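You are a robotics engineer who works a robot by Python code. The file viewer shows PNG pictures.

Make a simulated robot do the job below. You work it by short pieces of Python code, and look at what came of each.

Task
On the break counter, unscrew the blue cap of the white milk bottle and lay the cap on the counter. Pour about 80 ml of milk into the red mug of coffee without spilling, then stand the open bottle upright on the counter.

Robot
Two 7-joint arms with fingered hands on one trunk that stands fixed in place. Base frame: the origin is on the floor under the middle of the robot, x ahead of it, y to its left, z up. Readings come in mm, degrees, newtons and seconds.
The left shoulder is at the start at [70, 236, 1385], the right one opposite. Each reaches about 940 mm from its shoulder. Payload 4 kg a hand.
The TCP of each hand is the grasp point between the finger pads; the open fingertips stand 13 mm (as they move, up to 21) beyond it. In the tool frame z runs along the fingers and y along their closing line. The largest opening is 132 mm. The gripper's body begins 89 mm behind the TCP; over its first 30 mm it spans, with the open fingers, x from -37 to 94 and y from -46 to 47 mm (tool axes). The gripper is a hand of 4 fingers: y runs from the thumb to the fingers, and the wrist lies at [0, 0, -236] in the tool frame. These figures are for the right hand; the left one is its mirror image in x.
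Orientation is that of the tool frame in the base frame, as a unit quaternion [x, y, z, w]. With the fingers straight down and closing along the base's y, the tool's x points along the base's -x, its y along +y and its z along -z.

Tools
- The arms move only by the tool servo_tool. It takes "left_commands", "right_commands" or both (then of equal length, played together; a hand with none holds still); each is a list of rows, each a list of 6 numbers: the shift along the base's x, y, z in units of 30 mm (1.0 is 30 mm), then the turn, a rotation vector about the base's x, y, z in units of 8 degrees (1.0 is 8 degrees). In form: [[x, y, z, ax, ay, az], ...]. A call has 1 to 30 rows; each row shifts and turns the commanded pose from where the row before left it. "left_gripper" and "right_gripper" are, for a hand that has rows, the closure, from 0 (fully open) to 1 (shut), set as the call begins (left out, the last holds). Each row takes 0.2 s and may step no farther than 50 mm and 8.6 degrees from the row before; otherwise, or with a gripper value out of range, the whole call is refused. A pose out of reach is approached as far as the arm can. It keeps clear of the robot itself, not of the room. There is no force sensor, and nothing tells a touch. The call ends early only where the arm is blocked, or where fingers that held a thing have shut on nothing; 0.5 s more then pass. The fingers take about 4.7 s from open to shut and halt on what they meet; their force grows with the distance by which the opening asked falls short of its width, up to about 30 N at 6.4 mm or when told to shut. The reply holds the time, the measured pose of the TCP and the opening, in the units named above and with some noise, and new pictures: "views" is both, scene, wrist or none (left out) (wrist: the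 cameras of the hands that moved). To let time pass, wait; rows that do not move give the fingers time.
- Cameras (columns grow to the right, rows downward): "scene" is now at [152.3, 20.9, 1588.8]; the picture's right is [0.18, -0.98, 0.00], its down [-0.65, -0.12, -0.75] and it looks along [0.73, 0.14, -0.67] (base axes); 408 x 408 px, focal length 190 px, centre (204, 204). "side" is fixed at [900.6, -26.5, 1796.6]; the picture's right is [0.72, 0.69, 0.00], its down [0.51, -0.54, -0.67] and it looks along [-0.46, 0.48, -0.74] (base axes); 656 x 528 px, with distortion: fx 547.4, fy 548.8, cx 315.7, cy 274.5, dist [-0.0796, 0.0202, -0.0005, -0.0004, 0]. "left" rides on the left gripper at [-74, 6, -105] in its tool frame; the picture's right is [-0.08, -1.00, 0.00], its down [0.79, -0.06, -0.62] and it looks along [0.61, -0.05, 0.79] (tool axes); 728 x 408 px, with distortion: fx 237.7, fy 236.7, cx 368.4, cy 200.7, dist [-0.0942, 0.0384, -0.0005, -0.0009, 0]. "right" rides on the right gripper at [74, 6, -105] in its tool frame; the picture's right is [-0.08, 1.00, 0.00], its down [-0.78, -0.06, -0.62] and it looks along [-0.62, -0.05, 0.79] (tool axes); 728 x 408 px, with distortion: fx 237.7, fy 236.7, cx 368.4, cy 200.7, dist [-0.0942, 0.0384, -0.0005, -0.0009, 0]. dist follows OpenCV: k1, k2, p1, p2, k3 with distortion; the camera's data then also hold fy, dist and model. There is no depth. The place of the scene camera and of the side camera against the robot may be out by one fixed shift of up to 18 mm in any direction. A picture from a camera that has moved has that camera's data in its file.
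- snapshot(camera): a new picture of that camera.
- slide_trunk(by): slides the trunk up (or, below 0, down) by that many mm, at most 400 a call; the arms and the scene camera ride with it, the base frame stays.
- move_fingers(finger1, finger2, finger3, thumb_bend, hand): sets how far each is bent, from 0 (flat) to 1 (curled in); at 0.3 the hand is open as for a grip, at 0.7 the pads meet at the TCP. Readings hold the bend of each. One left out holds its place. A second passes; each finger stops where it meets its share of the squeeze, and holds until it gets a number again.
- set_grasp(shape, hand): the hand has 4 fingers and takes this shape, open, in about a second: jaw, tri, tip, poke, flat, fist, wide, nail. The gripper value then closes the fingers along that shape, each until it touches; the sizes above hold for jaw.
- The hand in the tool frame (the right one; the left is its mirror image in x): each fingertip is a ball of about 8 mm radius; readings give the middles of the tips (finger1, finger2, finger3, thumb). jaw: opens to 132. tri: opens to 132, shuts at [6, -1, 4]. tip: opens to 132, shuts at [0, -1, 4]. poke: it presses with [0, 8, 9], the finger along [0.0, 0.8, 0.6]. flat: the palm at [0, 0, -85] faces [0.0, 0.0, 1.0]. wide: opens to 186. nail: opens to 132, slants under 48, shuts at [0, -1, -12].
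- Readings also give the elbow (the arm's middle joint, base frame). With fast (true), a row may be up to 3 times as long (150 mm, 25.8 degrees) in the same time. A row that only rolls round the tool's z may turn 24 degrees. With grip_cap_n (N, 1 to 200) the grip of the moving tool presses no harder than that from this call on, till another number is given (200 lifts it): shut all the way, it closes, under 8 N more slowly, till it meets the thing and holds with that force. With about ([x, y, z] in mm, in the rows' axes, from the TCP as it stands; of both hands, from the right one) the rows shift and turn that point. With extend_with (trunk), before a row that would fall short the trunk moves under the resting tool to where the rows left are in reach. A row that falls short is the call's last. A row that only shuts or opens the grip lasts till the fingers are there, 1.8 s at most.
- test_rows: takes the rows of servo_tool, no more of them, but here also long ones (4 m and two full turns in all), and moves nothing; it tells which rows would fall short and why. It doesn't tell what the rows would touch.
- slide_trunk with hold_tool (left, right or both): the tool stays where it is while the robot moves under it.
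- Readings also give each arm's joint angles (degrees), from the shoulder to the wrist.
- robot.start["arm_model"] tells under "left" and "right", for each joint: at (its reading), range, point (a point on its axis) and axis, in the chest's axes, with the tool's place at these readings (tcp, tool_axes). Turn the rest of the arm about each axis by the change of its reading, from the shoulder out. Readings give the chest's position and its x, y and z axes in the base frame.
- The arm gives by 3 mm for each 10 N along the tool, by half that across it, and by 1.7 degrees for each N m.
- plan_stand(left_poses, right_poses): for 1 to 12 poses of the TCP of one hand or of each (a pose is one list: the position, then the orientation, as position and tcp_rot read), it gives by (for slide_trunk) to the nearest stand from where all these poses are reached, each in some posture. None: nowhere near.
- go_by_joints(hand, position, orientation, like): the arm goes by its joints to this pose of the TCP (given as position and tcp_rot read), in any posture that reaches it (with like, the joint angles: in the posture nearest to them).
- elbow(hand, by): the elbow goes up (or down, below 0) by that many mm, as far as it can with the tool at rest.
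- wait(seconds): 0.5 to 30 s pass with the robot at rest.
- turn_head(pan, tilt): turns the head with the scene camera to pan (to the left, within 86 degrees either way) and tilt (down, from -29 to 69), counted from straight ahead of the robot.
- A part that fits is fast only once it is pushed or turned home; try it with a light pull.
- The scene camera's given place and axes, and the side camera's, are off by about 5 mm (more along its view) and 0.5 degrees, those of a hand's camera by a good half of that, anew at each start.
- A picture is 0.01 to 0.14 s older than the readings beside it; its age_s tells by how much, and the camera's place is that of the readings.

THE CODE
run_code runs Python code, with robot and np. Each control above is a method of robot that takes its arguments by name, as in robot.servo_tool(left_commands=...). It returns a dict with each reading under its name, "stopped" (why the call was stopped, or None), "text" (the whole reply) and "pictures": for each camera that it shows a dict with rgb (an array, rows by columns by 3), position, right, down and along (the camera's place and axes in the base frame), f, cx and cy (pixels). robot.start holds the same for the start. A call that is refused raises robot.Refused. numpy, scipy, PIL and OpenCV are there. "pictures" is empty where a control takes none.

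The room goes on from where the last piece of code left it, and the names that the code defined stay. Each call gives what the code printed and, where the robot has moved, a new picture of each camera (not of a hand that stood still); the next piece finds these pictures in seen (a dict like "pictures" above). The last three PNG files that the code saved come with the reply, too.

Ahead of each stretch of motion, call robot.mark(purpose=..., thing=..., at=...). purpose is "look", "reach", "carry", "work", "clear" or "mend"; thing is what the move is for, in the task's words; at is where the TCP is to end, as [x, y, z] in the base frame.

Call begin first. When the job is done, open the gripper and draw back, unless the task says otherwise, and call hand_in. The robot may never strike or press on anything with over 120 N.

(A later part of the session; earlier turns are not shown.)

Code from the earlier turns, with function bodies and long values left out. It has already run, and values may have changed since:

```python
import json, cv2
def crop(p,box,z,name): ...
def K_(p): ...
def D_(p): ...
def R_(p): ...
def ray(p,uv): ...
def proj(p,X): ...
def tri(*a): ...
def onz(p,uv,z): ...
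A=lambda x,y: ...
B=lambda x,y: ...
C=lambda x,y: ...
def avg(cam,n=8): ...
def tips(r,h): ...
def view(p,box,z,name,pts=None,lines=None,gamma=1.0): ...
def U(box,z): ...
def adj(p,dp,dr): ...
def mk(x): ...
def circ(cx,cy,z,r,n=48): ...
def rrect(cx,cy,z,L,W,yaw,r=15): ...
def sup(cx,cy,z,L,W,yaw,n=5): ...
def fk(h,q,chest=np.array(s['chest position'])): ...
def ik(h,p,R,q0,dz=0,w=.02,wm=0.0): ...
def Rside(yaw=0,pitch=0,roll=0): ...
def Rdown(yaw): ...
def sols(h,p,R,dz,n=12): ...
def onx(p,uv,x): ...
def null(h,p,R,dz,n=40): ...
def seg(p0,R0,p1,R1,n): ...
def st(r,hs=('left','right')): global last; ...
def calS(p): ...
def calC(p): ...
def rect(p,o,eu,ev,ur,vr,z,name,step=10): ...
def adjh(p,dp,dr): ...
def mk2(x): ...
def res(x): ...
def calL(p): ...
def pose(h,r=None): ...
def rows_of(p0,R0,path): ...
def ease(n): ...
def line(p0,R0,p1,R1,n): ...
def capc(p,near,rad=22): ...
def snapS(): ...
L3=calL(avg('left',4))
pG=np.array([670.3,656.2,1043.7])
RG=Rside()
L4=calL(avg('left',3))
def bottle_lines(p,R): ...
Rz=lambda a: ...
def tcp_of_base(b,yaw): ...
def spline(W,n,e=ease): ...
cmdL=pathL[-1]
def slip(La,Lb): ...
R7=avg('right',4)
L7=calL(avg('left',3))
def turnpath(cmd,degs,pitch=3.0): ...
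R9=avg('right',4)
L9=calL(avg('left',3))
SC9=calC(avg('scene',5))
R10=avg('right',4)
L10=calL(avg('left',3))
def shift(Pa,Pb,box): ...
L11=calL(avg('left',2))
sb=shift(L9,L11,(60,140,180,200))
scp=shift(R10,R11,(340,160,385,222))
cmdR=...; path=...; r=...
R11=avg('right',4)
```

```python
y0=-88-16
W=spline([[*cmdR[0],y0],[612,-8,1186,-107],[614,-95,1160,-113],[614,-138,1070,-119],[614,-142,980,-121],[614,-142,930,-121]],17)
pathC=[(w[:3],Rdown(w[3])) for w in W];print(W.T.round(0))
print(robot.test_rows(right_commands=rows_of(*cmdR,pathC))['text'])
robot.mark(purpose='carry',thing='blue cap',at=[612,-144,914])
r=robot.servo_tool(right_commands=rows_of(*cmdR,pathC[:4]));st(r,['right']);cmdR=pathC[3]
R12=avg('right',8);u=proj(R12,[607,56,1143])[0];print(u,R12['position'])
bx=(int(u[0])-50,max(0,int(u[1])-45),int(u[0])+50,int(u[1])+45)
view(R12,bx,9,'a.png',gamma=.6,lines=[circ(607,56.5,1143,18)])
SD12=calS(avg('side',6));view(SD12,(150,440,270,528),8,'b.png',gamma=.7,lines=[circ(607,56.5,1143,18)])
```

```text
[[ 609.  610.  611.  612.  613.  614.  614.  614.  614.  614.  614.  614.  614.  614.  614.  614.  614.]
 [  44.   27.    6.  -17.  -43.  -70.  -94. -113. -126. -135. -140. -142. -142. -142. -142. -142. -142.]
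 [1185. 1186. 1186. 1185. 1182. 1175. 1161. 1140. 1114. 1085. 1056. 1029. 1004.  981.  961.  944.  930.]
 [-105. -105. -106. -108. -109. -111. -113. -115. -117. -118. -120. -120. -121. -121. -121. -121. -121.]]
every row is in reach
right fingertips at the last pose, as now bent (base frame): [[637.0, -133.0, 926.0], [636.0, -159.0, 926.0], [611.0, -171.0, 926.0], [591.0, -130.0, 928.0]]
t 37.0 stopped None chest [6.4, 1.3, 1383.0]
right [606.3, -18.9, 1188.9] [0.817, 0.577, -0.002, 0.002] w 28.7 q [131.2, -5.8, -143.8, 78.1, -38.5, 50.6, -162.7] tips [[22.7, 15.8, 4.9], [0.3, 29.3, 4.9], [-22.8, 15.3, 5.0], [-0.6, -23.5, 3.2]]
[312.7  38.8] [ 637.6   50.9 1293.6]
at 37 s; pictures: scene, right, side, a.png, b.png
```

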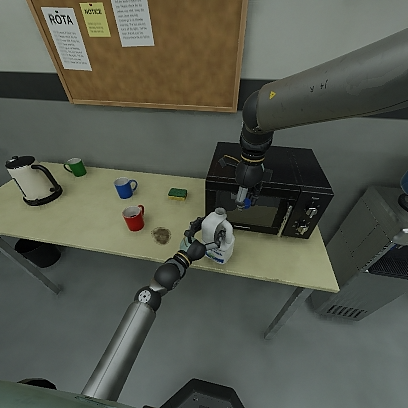

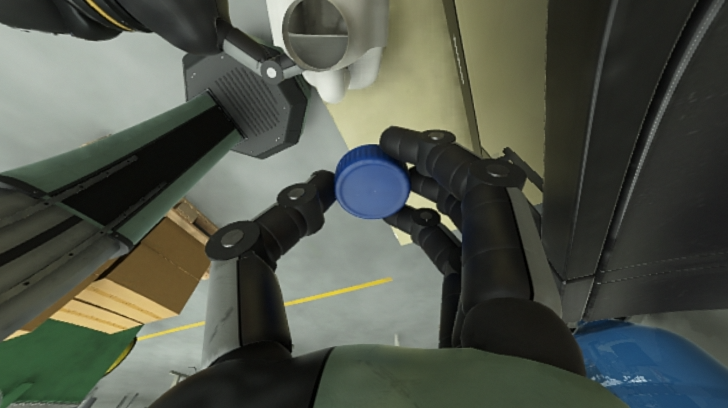

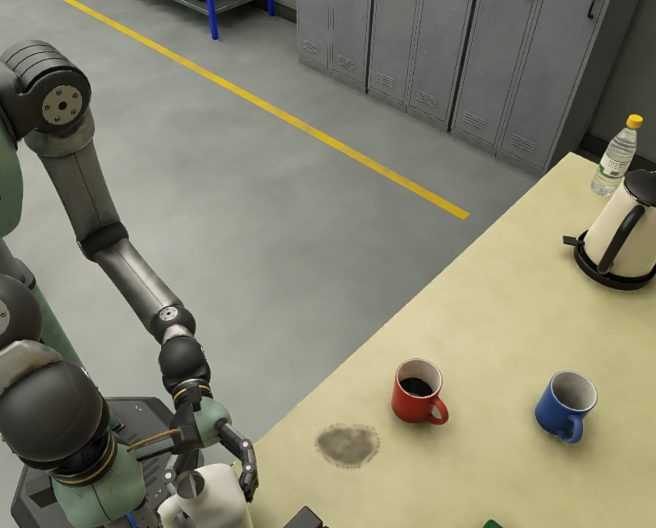

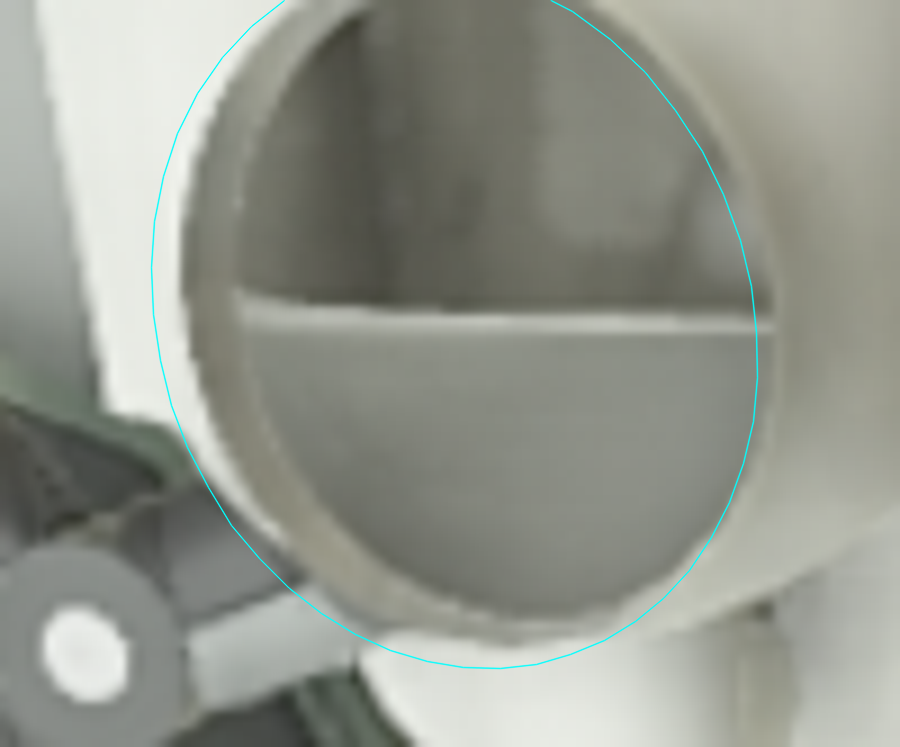

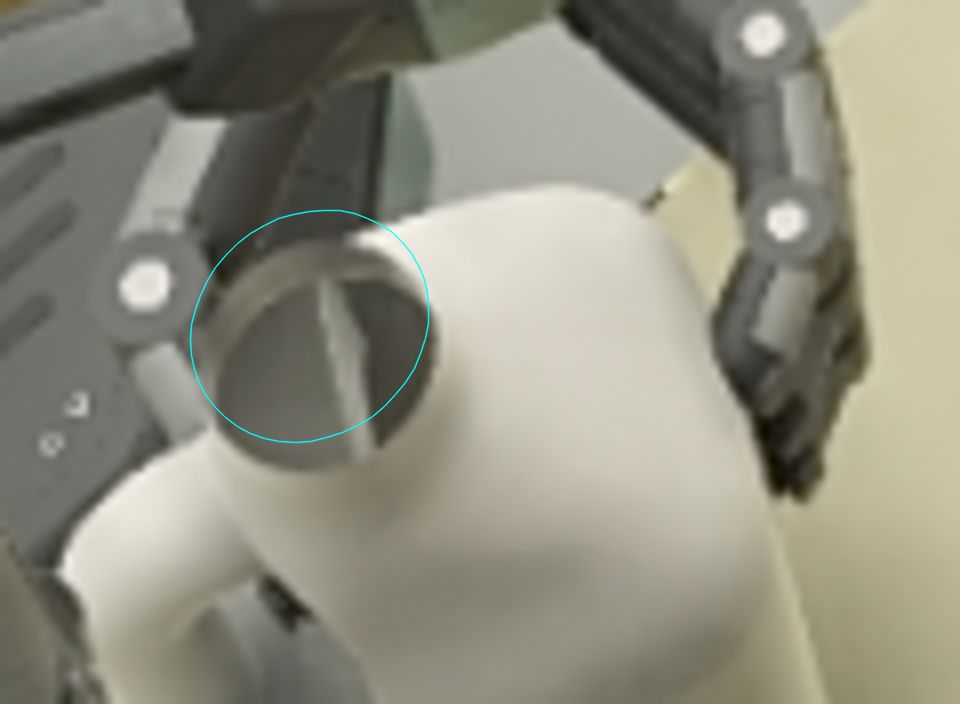

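```python
path=pathC[4:]+[(np.array([614,-142,z]),pathC[-1][1]) for z in(921,916)]
r=robot.servo_tool(right_commands=rows_of(*cmdR,path));st(r);cmdR=path[-1]
R13=avg('right',3);SC13=calC(avg('scene',4))
view(R13,(240,80,520,280),4,'b.png',gamma=.6)
u=proj(SC13,[612,-142,910])[0];view(SC13,(int(u[0])-35,int(u[1])-45,int(u[0])+35,int(u[1])+25),12,'a.png',tips(r,'right'),gamma=.7)
```

```text
t 41.0 stopped None chest [4.5, 0.4, 1385.6]
left [611.9, 83.8, 1044.4] [0.153, 0.688, -0.152, 0.693] w 61.0 q [-9.7, 2.3, -5.9, 106.2, -18.8, -5.0, 92.9] tips [[-22.1, 34.1, 6.8], [-0.3, 35.5, 4.6], [23.4, 36.0, 5.4], [-0.2, -43.8, 3.1]]
right [611.7, -144.1, 916.6] [0.88, 0.474, -0.001, 0.002] w 28.7 q [99.9, 7.4, -146.0, 73.7, -38.3, 22.6, -164.4] tips [[22.7, 15.8, 4.9], [0.3, 29.3, 4.9], [-22.8, 15.3, 5.0], [-0.6, -23.5, 3.2]]
at 41 s; pictures: scene, right, left, side, b.png, a.png
```

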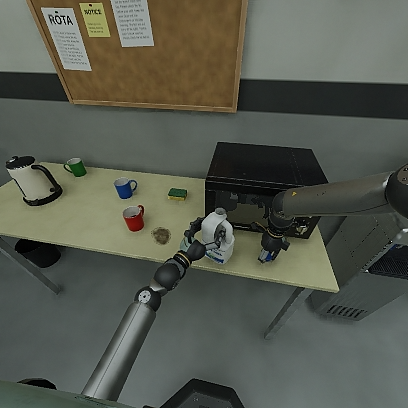

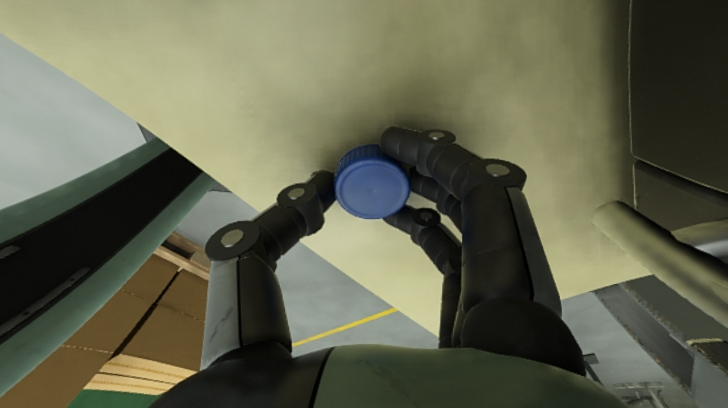

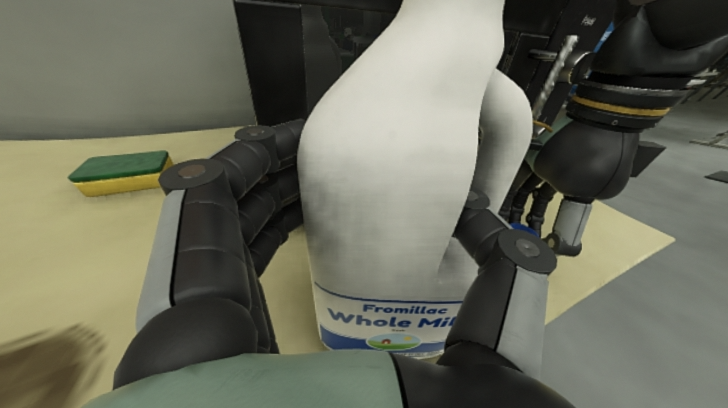

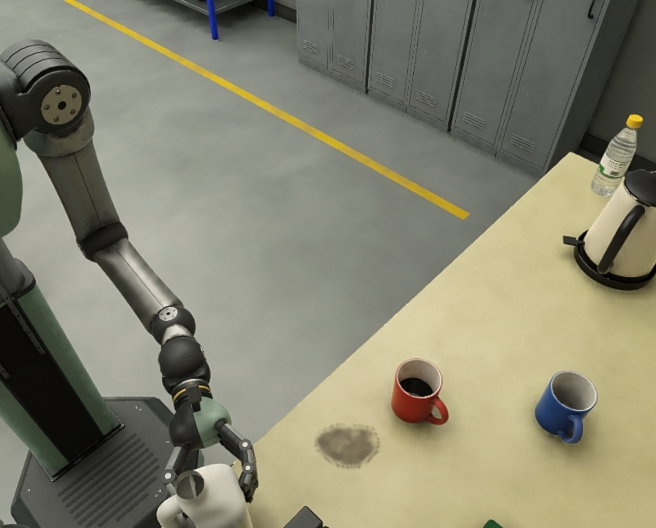

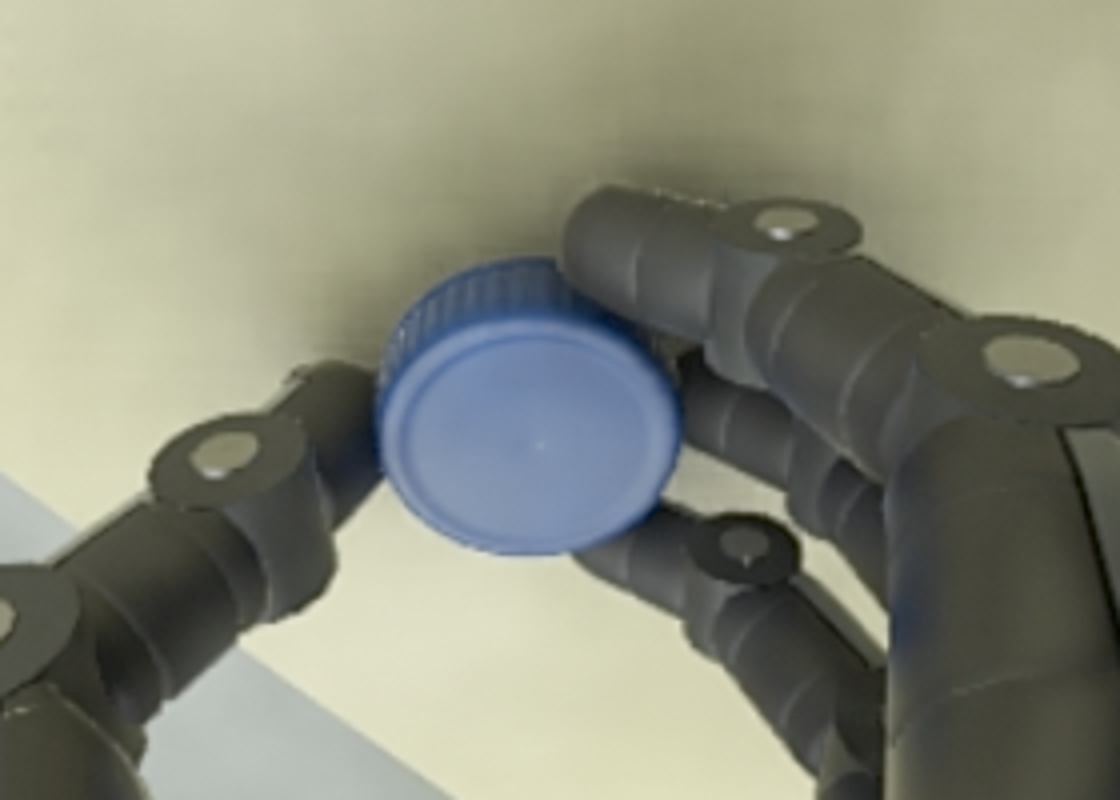

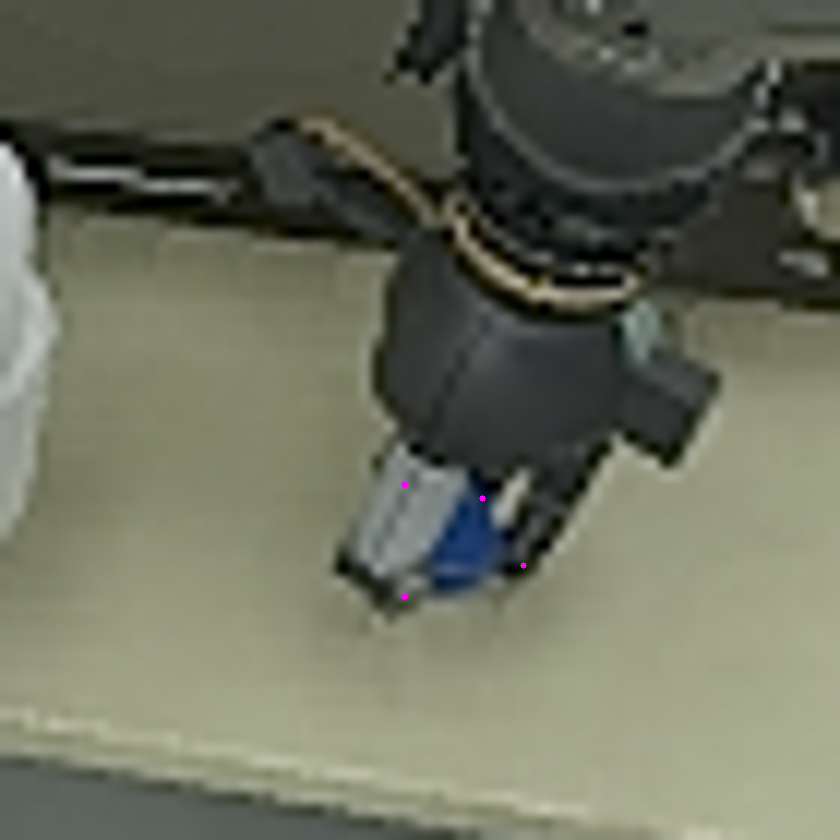

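```python
path=[(cmdR[0]+[0,0,-2.5],cmdR[1])]
r=robot.servo_tool(right_commands=rows_of(*cmdR,path));cmdR=path[-1]
robot.mark(purpose='clear',thing='blue cap',at=[500,-220,1100])
r=robot.servo_tool(right_commands=[[0]*6],right_gripper=0.55);st(r,['right'])
R14=avg('right',3)
view(R14,(240,80,520,280),4,'b.png',gamma=.6)
# mug reference for the level
SDm=calS(avg('side',16))
view(SDm,(388,350,452,414),15,'a.png',lines=[circ(681.5,452.3,994.4,39.5),circ(681.5,452.3,994.4,36),circ(681.5,452.3,950,34.5)])
```

```text
t 43.4 stopped None chest [4.5, 0.4, 1385.6]
right [610.0, -143.1, 914.1] [0.88, 0.474, -0.001, 0.002] w 61.0 q [99.7, 7.4, -146.1, 73.7, -38.2, 22.4, -164.4] tips [[23.0, 38.2, 4.6], [0.1, 40.9, 5.3], [-23.2, 37.4, 5.2], [-0.6, -39.1, 3.2]]
at 43 s; pictures: scene, right, side, b.png, a.png
```

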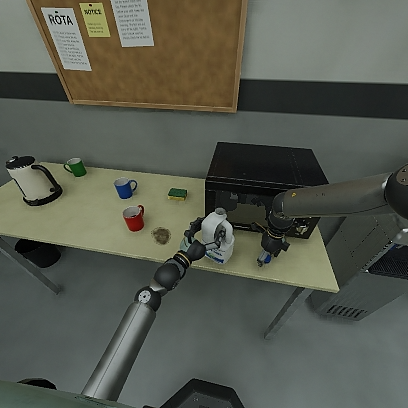

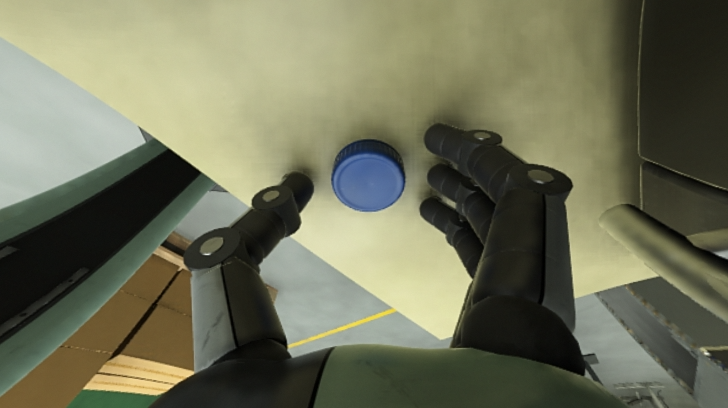

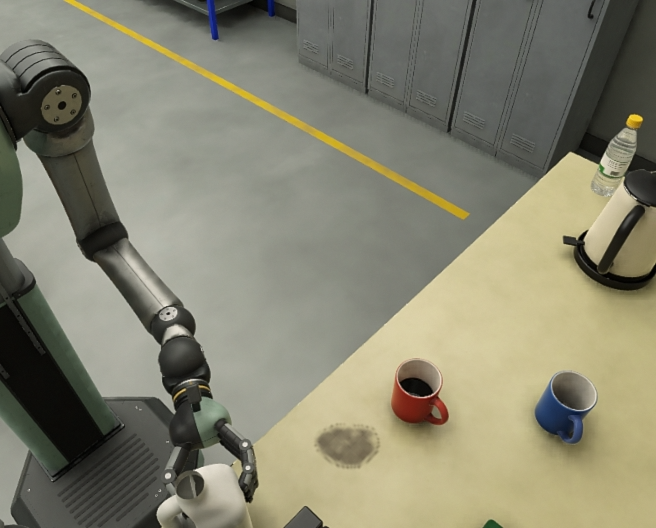

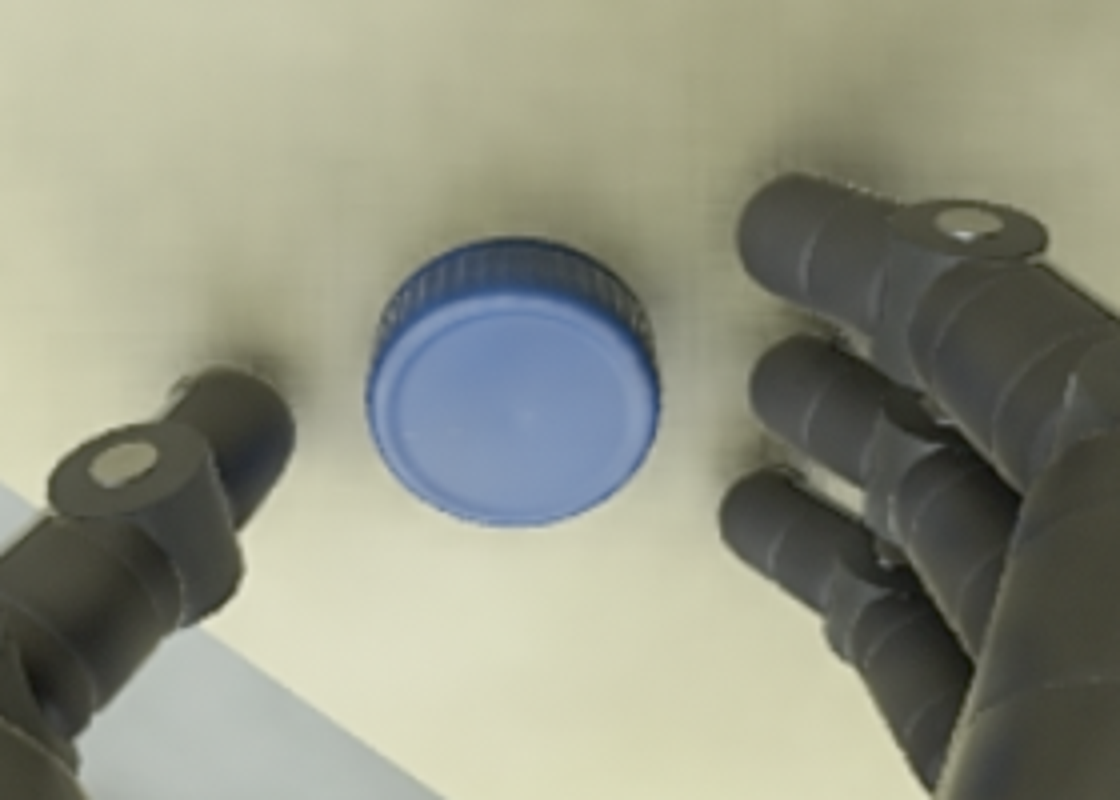

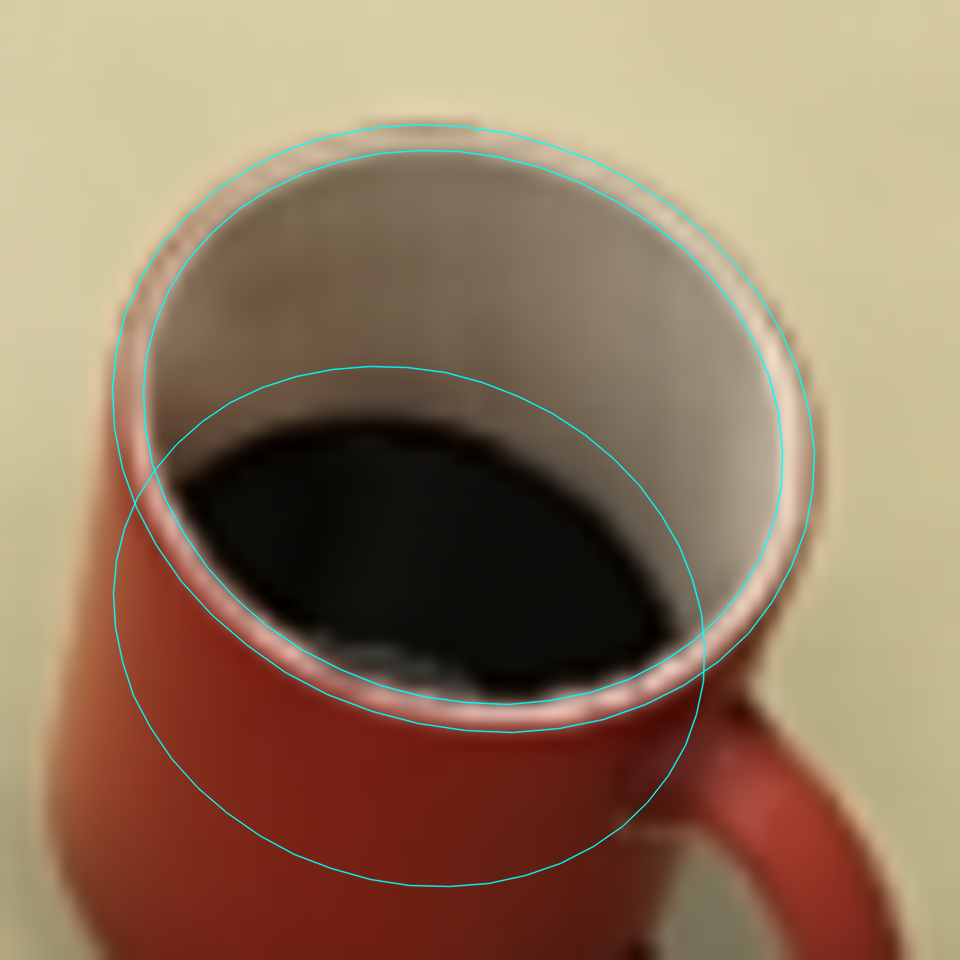

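```python
from scipy.ndimage import map_coordinates, gaussian_filter1d
MUG=np.array([681.6,452.4,994.4])
dv=MUG[:2]-L4['position'][:2];dv/=np.linalg.norm(dv)
rect(L4,[MUG[0],MUG[1],0],[dv[1],-dv[0],0],[0,0,1],(-60,60),(1030,870),6,'a.png')
view(SDm,(380,345,460,435),11,'b.png',lines=[circ(*MUG[:2],z,rr) for z,rr in((993,40),(950,38.3),(906,36.5))])
def samp(p,X):
    u=proj(p,X.reshape(-1,3));im=np.asarray(p['rgb'],float)
    return np.stack([map_coordinates(im[340:440,380:460,k],[u[:,1]-340,u[:,0]-380],order=3) for k in range(3)],-1).reshape(X.shape)
rin=lambda z:35.8-(994.4-z)*0.04
ZS=np.arange(925,990,.25)
def wall(p,az):
    a_=np.radians(az)[:,None];X=np.stack([MUG[0]+rin(ZS)*np.cos(a_),MUG[1]+rin(ZS)*np.sin(a_),ZS+0*a_],-1);return samp(p,X)
az=np.arange(60,171,10.)
w=wall(SDm,az).mean(-1);g=gaussian_filter1d(w,4,axis=1,order=1)
print([(a_,ZS[:140][gg[:140].argmax()]) for a_,gg in zip(az,g)])
```

```text
[(np.float64(60.0), np.float64(939.25)), (np.float64(70.0), np.float64(939.25)), (np.float64(80.0), np.float64(940.0)), (np.float64(90.0), np.float64(938.75)), (np.float64(100.0), np.float64(938.75)), (np.float64(110.0), np.float64(940.25)), (np.float64(120.0), np.float64(940.5)), (np.float64(130.0), np.float64(940.25)), (np.float64(140.0), np.float64(940.25)), (np.float64(150.0), np.float64(941.0)), (np.float64(160.0), np.float64(941.0)), (np.float64(170.0), np.float64(941.75))]
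at 43 s; pictures: a.png, b.png
```

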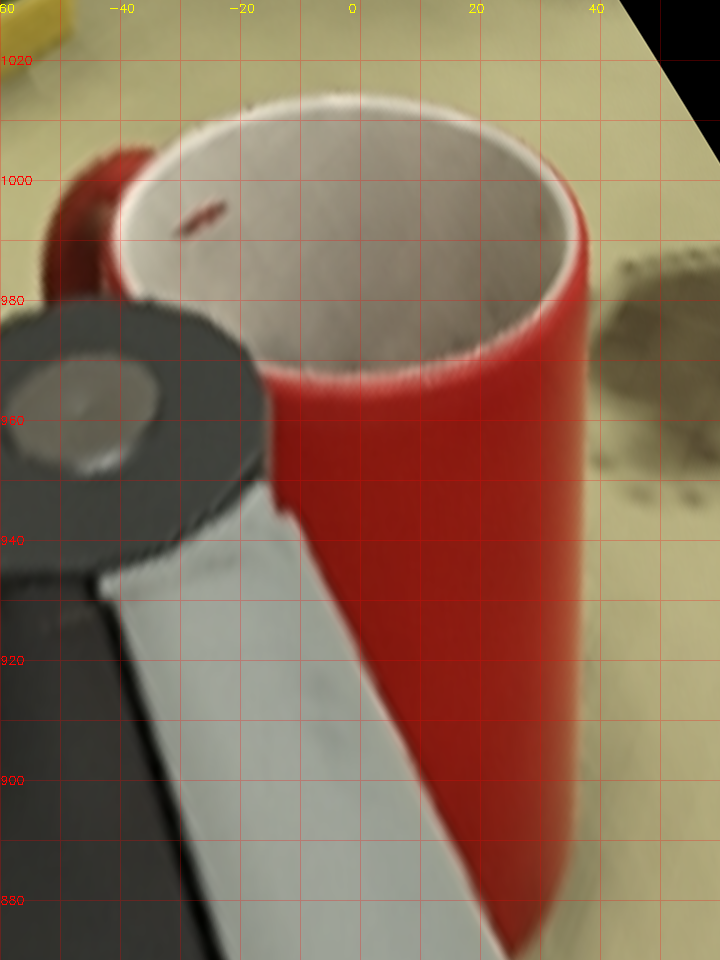

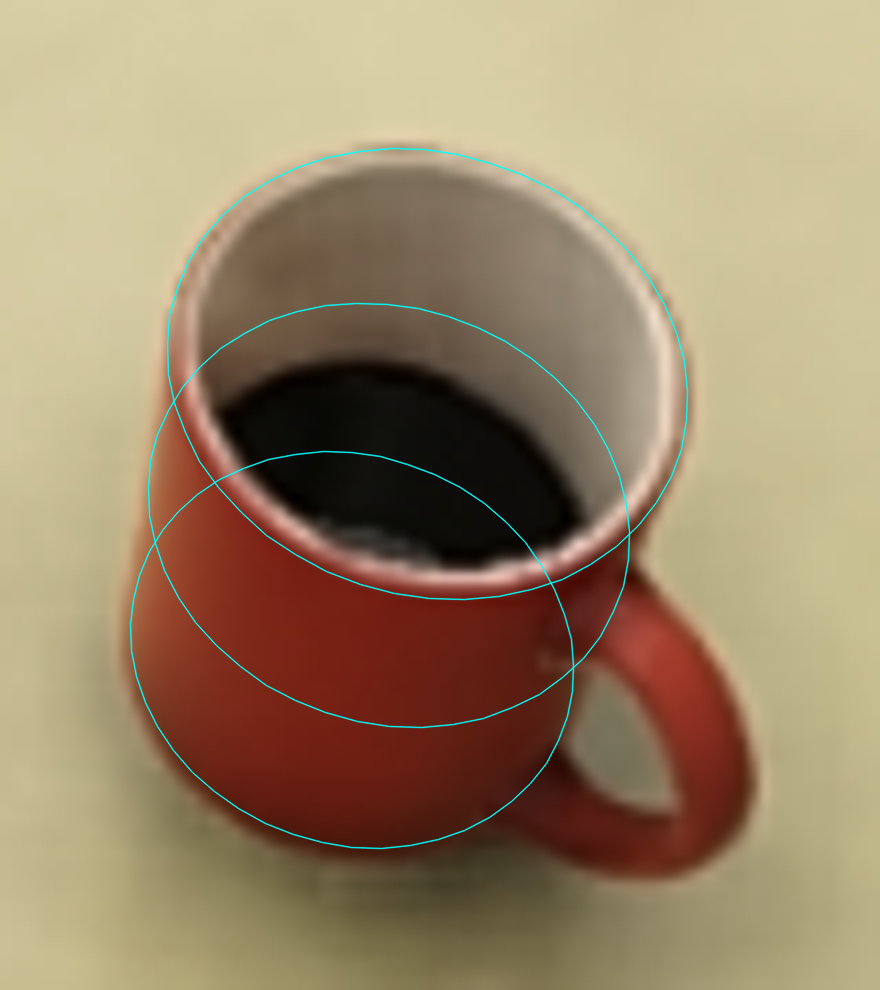

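```python
rin=lambda z:35.9-(994.4-z)*0.02
lipT=np.array([-96,-44,8.4])
prof=np.array([(18,0),(19,15),(21,27),(20,35),(34,42),(45,48),(51,56),(54,70),(55.5,138),(59,148),(59,236),(54,240),(-59,240)],float)
prof=np.vstack([np.linspace(prof[i],prof[i+1],30) for i in range(len(prof)-1)])
def minlip(th,d,cl=11):
    t=np.radians(th);back=prof[:,1]*np.sin(t)-(prof[:,0]-17)*np.cos(t)+d;dn=prof[:,1]*np.cos(t)+(prof[:,0]-17)*np.sin(t)
    for z in np.arange(1010,1300,1.):
        zz=z-dn;dist=np.hypot(np.maximum(abs(back)-40,0),np.maximum(zz-994.4,0))
        if dist.min()>=cl and zz.min()>912:return z
for d_ in(12,16):print(d_,[(th,int(minlip(th,d_))) for th in(0,10,20,30,40,45,50,55,60,65,70,75,80,85,90,100)])
TH=[0,10,20,30,40,45,50,55,60,65,70,75,80,85,90,100,120]
ZL=[1260,1262,1232,1168,1130,1114,1100,1085,1070,1058,1047,1038,1031,1027,1024,1022,1022]
DL=16
def pourpose(th,d=None,dx=0):
    R=Rside(0,0,th);return np.array([MUG[0]+dx,MUG[1]+(DL if d is None else d),np.interp(th,TH,ZL)])-R.apply(lipT),R
l0=cmdL[0]+cmdL[1].apply(lipT);print(l0)
Wp=[[*l0,-25,0],[l0[0],l0[1]+4,l0[2]+25,-25,0],[612,130,1225,-20,0],[650,300,1262,-8,2],[676,430,1264,-1,8],[681.6,490,1236,0,19],[681.6,488,1175,0,31],[681.6,MUG[1]+DL,1114,0,45]]
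W=spline(Wp,30)
pathL=[(w[:3]-Rside(w[3],0,max(w[4],0)).apply(lipT),Rside(w[3],0,max(w[4],0))) for w in W]
body=np.vstack([sup(678.7,629.3,z,118,86,90) for z in np.arange(900,1001,10)]+[np.c_[np.full(len(prof),678.7),629.3-prof[:,0],1140-prof[:,1]]])
bodyT=RG.inv().apply(body-pG)
def clear(p,R):
    X=R.apply(bodyT)+p;return round(np.hypot(np.maximum(np.linalg.norm(X[:,:2]-MUG[:2],axis=1)-40,0),np.maximum(X[:,2]-994.4,0)).min()),round(X[:,2].min()-900)
print(W.T.round(0));print([clear(*q) for q in pathL]);print([clear(*pourpose(t_)) for t_ in range(45,105,5)])
rowsL=rows_of(*cmdL,pathL)
WR=spline([[*cmdR[0]],cmdR[0]+[0,0,35],[575,-175,1030],[490,-240,1090]],14)
pathR=[(w,cmdR[1]) for w in WR];pathR+=[pathR[-1]]*16
rowsR=rows_of(*cmdR,pathR);print(WR.T.round(0))
print(robot.test_rows(left_commands=rowsL,right_commands=rowsR)['text'])
print(robot.test_rows(left_commands=rows_of(*cmdL,pathL[1::2]+[pourpose(t_) for t_ in range(50,121,5)]))['text'])
```

```text
12 [(0, 1246), (10, 1249), (20, 1227), (30, 1149), (40, 1120), (45, 1109), (50, 1096), (55, 1082), (60, 1067), (65, 1057), (70, 1046), (75, 1035), (80, 1022), (85, 1014), (90, 1010), (100, 1010)]
16 [(0, 1246), (10, 1249), (20, 1216), (30, 1139), (40, 1120), (45, 1109), (50, 1096), (55, 1082), (60, 1067), (65, 1050), (70, 1035), (75, 1018), (80, 1014), (85, 1012), (90, 1010), (100, 1010)]
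[ 600.8   39.5 1139.7]
[[ 601.  601.  601.  602.  604.  607.  610.  614.  618.  623.  628.  634.  640.  646.  652.  658.  663.  668.  673.  677.  679.  681.  682.  682.  682.  682.
   681.  682.  682.  682.]
 [  41.   43.   50.   60.   75.   94.  116.  139.  163.  186.  210.  234.  258.  283.  307.  331.  356.  381.  407.  434.  460.  481.  493.  495.  491.  486.
   481.  476.  472.  468.]
 [1151. 1165. 1178. 1190. 1201. 1211. 1220. 1228. 1235. 1241. 1247. 1252. 1256. 1260. 1263. 1266. 1268. 1268. 1267. 1263. 1257. 1246. 1230. 1209. 1188. 1168.
  1151. 1137. 1125. 1114.]
 [ -25.  -25.  -25.  -24.  -23.  -22.  -21.  -19.  -18.  -16.  -15.  -13.  -11.   -9.   -8.   -6.   -4.   -3.   -2.   -1.   -0.   -0.    0.    0.    0.   -0.
    -0.   -0.   -0.    0.]
 [   0.    0.   -0.   -0.   -0.   -0.   -0.    0.    0.    0.    1.    1.    1.    2.    2.    2.    3.    4.    6.    8.   12.   16.   20.   25.   28.   32.
    36.   39.   42.   45.]]
[(300, 12), (298, 25), (292, 38), (281, 50), (267, 62), (248, 72), (226, 80), (203, 88), (179, 95), (154, 101), (129, 107), (104, 111), (80, 115), (57, 119), (40, 122), (35, 125), (36, 126), (36, 126), (32, 124), (26, 120), (19, 114), (18, 104), (40, 91), (49, 74), (49, 57), (46, 43), (42, 33), (40, 25), (35, 19), (30, 15)]
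[(30, 15), (28, 14), (24, 13), (19, 14), (15, 19), (15, 26), (15, 35), (17, 48), (20, 64), (22, 82), (24, 92), (27, 98)]
[[ 614.  615.  613.  609.  601.  590.  578.  564.  549.  535.  521.  508.  498.  490.]
 [-142. -141. -143. -147. -153. -162. -173. -184. -196. -207. -217. -226. -234. -240.]
 [ 925.  939.  955.  974.  992. 1010. 1027. 1042. 1054. 1064. 1073. 1080. 1086. 1090.]]
every row is in reach
left fingertips at the last pose, as now bent (base frame): [[680.0, 576.0, 1118.0], [679.0, 593.0, 1102.0], [679.0, 610.0, 1087.0], [677.0, 537.0, 1046.0]]
right fingertips at the last pose, as now bent (base frame): [[532.0, -243.0, 1086.0], [522.0, -264.0, 1086.0], [507.0, -282.0, 1086.0], [455.0, -220.0, 1088.0]]
every row is in reach
left fingertips at the last pose, as now bent (base frame): [[680.0, 493.0, 1126.0], [679.0, 513.0, 1139.0], [679.0, 532.0, 1151.0], [677.0, 553.0, 1070.0]]
at 43 s; pictures: scene, side
```

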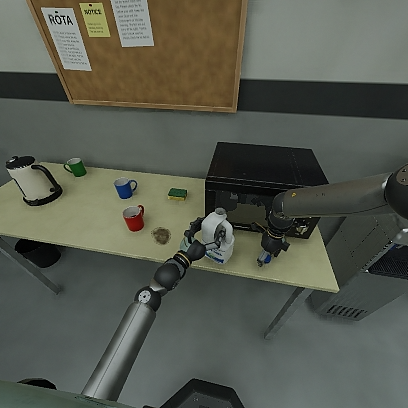

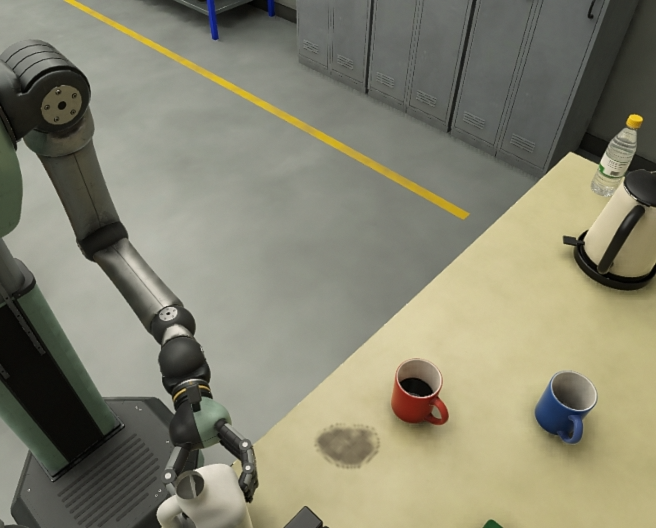

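```python
Wp[-1]=[681.6,MUG[1]+DL,1130,0,40];Wp[-2]=[681.6,484,1175,0,31]
W=spline(Wp,30)
pathL=[(w[:3]-Rside(w[3],0,max(w[4],0)).apply(lipT),Rside(w[3],0,max(w[4],0))) for w in W]
print(min(clear(*q)[0] for q in pathL))
robot.mark(purpose='carry',thing='white milk bottle',at=[float(v) for v in pathL[-1][0].round()])
r=robot.servo_tool(left_commands=rows_of(*cmdL,pathL),right_commands=rowsR,right_gripper=0.0);st(r);cmdL=pathL[-1];cmdR=pathR[-1];print(cmdL[0])
def mouth(p,R,h=0):
    t=np.linspace(0,2*np.pi,41);return R.apply(np.c_[np.full(41,lipT[0]+h),lipT[1]+17-17*np.cos(t),lipT[2]+17*np.sin(t)])+p
def look(n=4):
    global SDp,SCp,Lp
    SDp=calS(avg('side',n));SCp=calC(avg('scene',n));Lp=calL(avg('left',1));print('slip',slip(L3,Lp))
    lp=cmdL[0]+cmdL[1].apply(lipT);LL=[mouth(*cmdL),[lp,[lp[0],lp[1],940]]]
    view(SDp,(375,265,535,435),6,'a.png',lines=LL);view(SCp,(60,170,160,250),10,'b.png',lines=LL)
look()
```

```text
15
t 50.5 stopped None chest [6.5, 2.8, 1383.9]
left [674.5, 564.7, 1087.7] [0.243, 0.664, 0.242, 0.665] w 61.6 q [-0.7, 35.9, 18.3, 82.0, -18.0, 8.4, 83.3] tips [[-22.9, 32.1, 6.9], [-0.4, 33.9, 4.8], [23.5, 34.1, 4.9], [-0.7, -46.2, 2.5]]
right [486.9, -241.9, 1090.9] [0.88, 0.474, -0.001, 0.003] w 131.6 q [123.8, 40.5, -132.6, 115.2, -62.5, 14.5, -167.9] tips [[22.5, 74.1, 4.6], [-0.4, 73.9, 6.3], [-22.8, 73.9, 4.4], [0.4, -75.4, 4.3]]
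[ 673.2  563.8 1084.7]
slip [4.8 2.2]
at 51 s; pictures: scene, right, left, side, a.png, b.png
```

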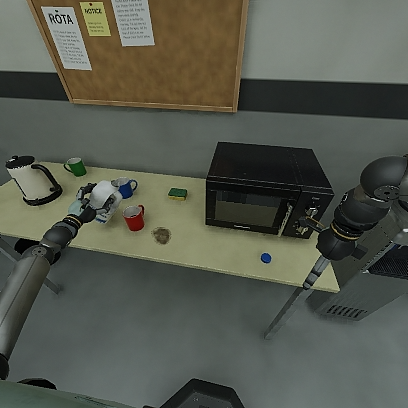

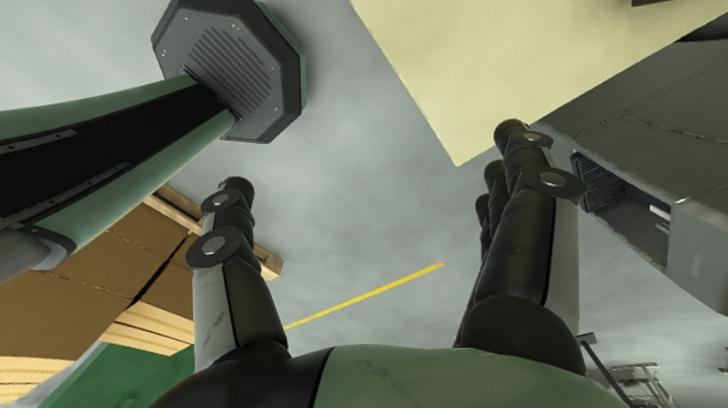

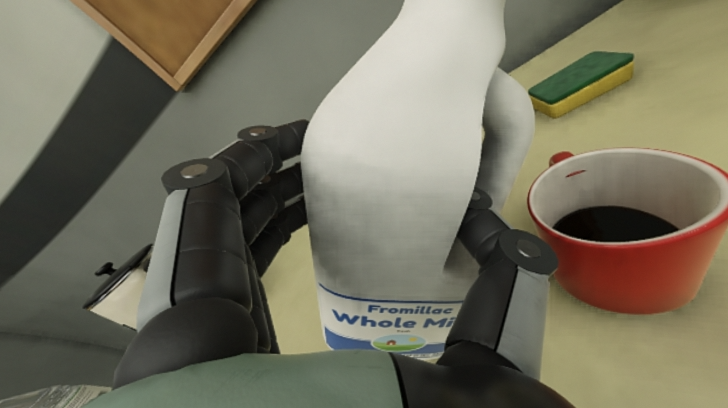

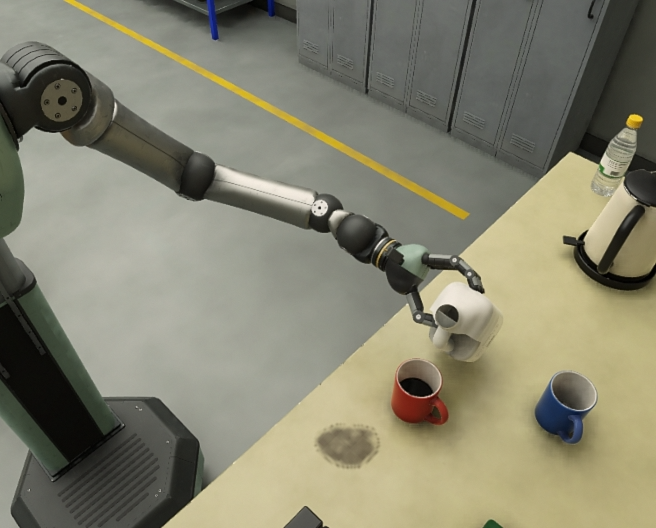

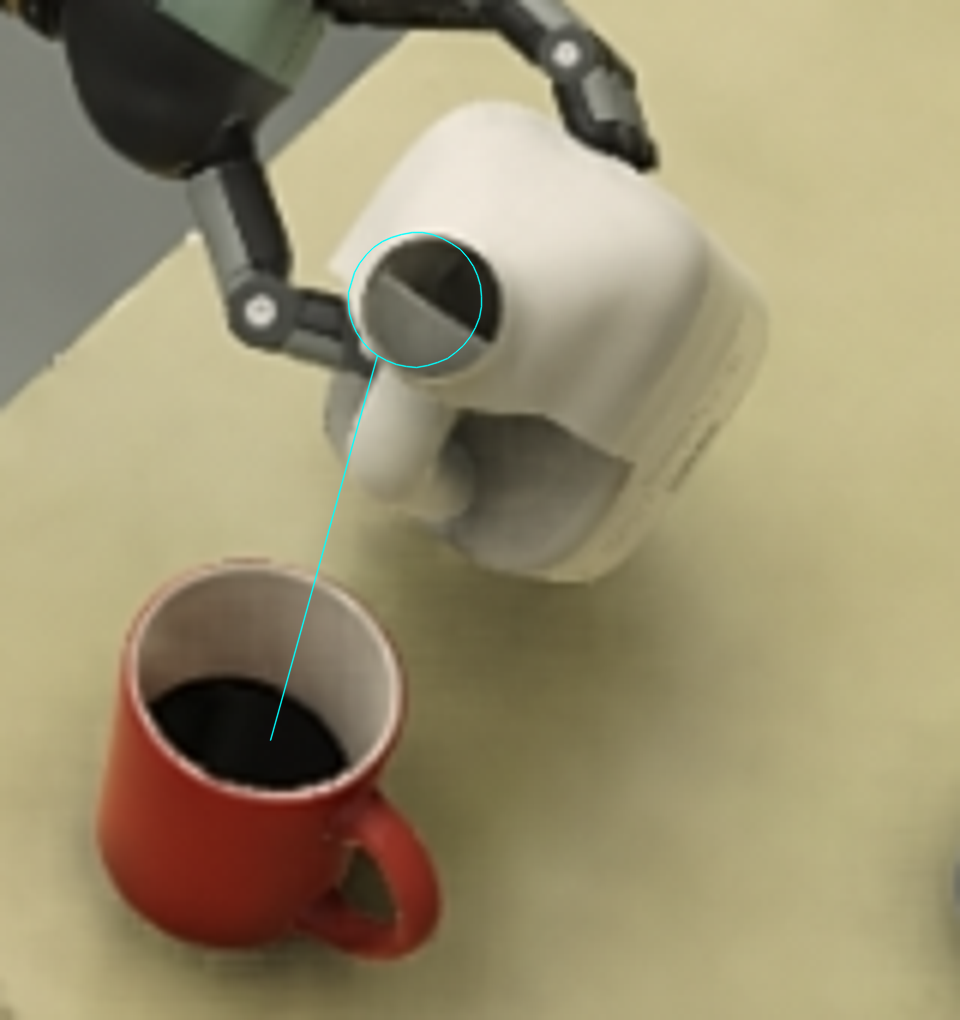

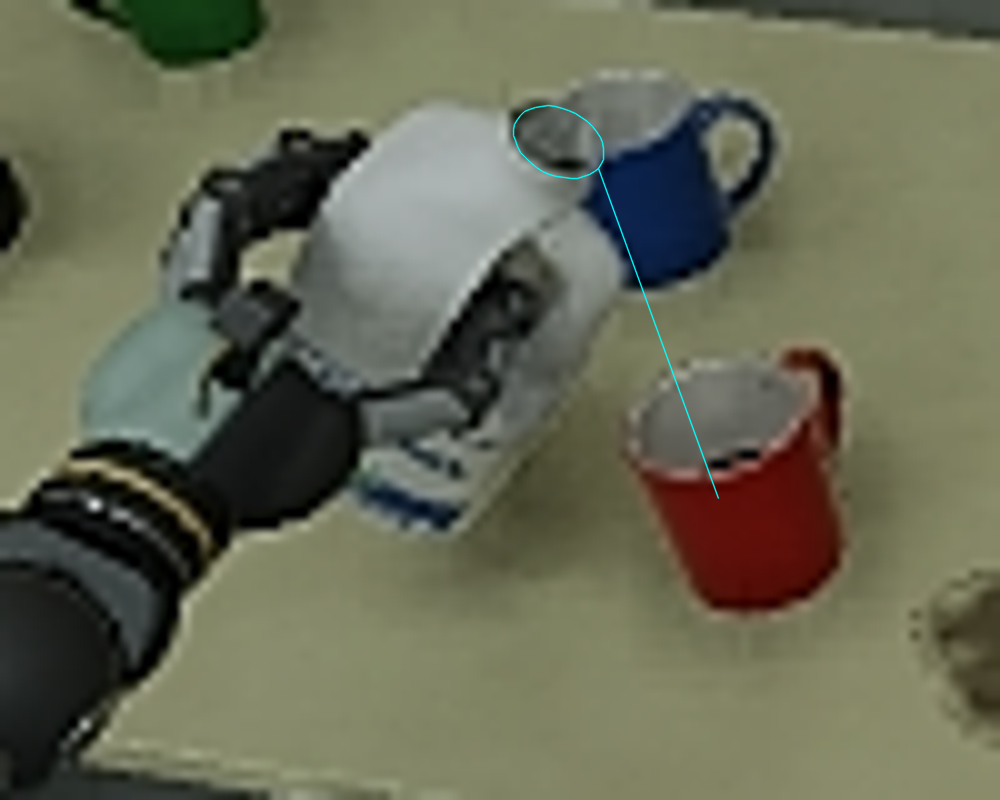

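```python
view(Lp,(510,130,728,330),5,'c.png',lines=[circ(*MUG,35.9),circ(*MUG[:2],938,34.8)])
Lp40=Lp
ref=np.asarray(SDp['rgb'],float)
mask=np.zeros(ref.shape[:2],np.uint8);mask[372:400,396:438]=ref[372:400,396:438].max(-1)<28
mask=cv2.erode(mask,np.ones((3,3),np.uint8))>0;print(mask.sum(),ref[mask].mean(0))
AZ=np.array([55,60,65,70,75,80,85,130,135,140,145,150,155,160,165.])
def level(p):
    w=wall(p,AZ).mean(0);g=np.linalg.norm(gaussian_filter1d(w,4,axis=0,order=1),axis=1);k=(ZS>932)&(ZS<975);i=np.argmax(g*k);return float(ZS[i]),round(float(g[i]*4),1)
print(level(SDp),level(SDm))
log=[];theta=40.
def tilt(ths,d=None,dx=-4):
    global cmdL,theta,last
    path=[pourpose(t_,d,dx) for t_ in ths]
    r=robot.servo_tool(left_commands=rows_of(*cmdL,path));cmdL=path[-1];theta=ths[-1];last=r
    p=snapS();v=np.asarray(p['rgb'],float)[mask].mean(-1)
    log.append((r['time_s'],theta,p));lv=level(p)
    print(r['time_s'],theta,r['stopped'],'coffee',round(np.median(v),1),round(np.sort(v)[-4],1),'level',lv,'thumb',r['left_fingertips'][3][1],r['left_width'])
    return r,np.median(v),np.sort(v)[-4],lv
robot.mark(purpose='work',thing='milk into the red mug of coffee',at=[float(v) for v in pourpose(78,None,-4)[0].round()])
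m0=np.median(ref[mask].mean(-1))
while theta<60:
    r,med,mx,lv=tilt([theta+1.25,theta+2.5])
    if r['stopped'] or med>m0+5 or mx>45 or r['left_fingertips'][3][1]<-52:break
look(2)
```

```text
299 [13.6 12.9 10.2]
(938.0, 20.7) (938.0, 21.4)
51.4 42.5 None coffee 12.3 17.3 level (938.0, 21.0) thumb -46.2 61.4
52.1 45.0 None coffee 12.7 16.7 level (938.0, 20.9) thumb -46.2 61.4
52.8 47.5 None coffee 12.3 17.3 level (938.0, 20.9) thumb -46.2 61.4
53.5 50.0 None coffee 12.7 17.3 level (938.0, 20.6) thumb -46.2 61.4
54.4 52.5 None coffee 12.7 17.0 level (938.0, 20.6) thumb -46.2 61.6
55.1 55.0 None coffee 12.3 16.7 level (938.0, 20.7) thumb -46.1 61.6
55.9 57.5 None coffee 12.3 17.3 level (938.0, 20.7) thumb -47.4 61.6
56.6 60.0 None coffee 12.3 17.0 level (938.0, 20.8) thumb -47.4 61.6
slip [6.1 1.8]
at 57 s; pictures: scene, left, side, c.png, a.png, b.png
```

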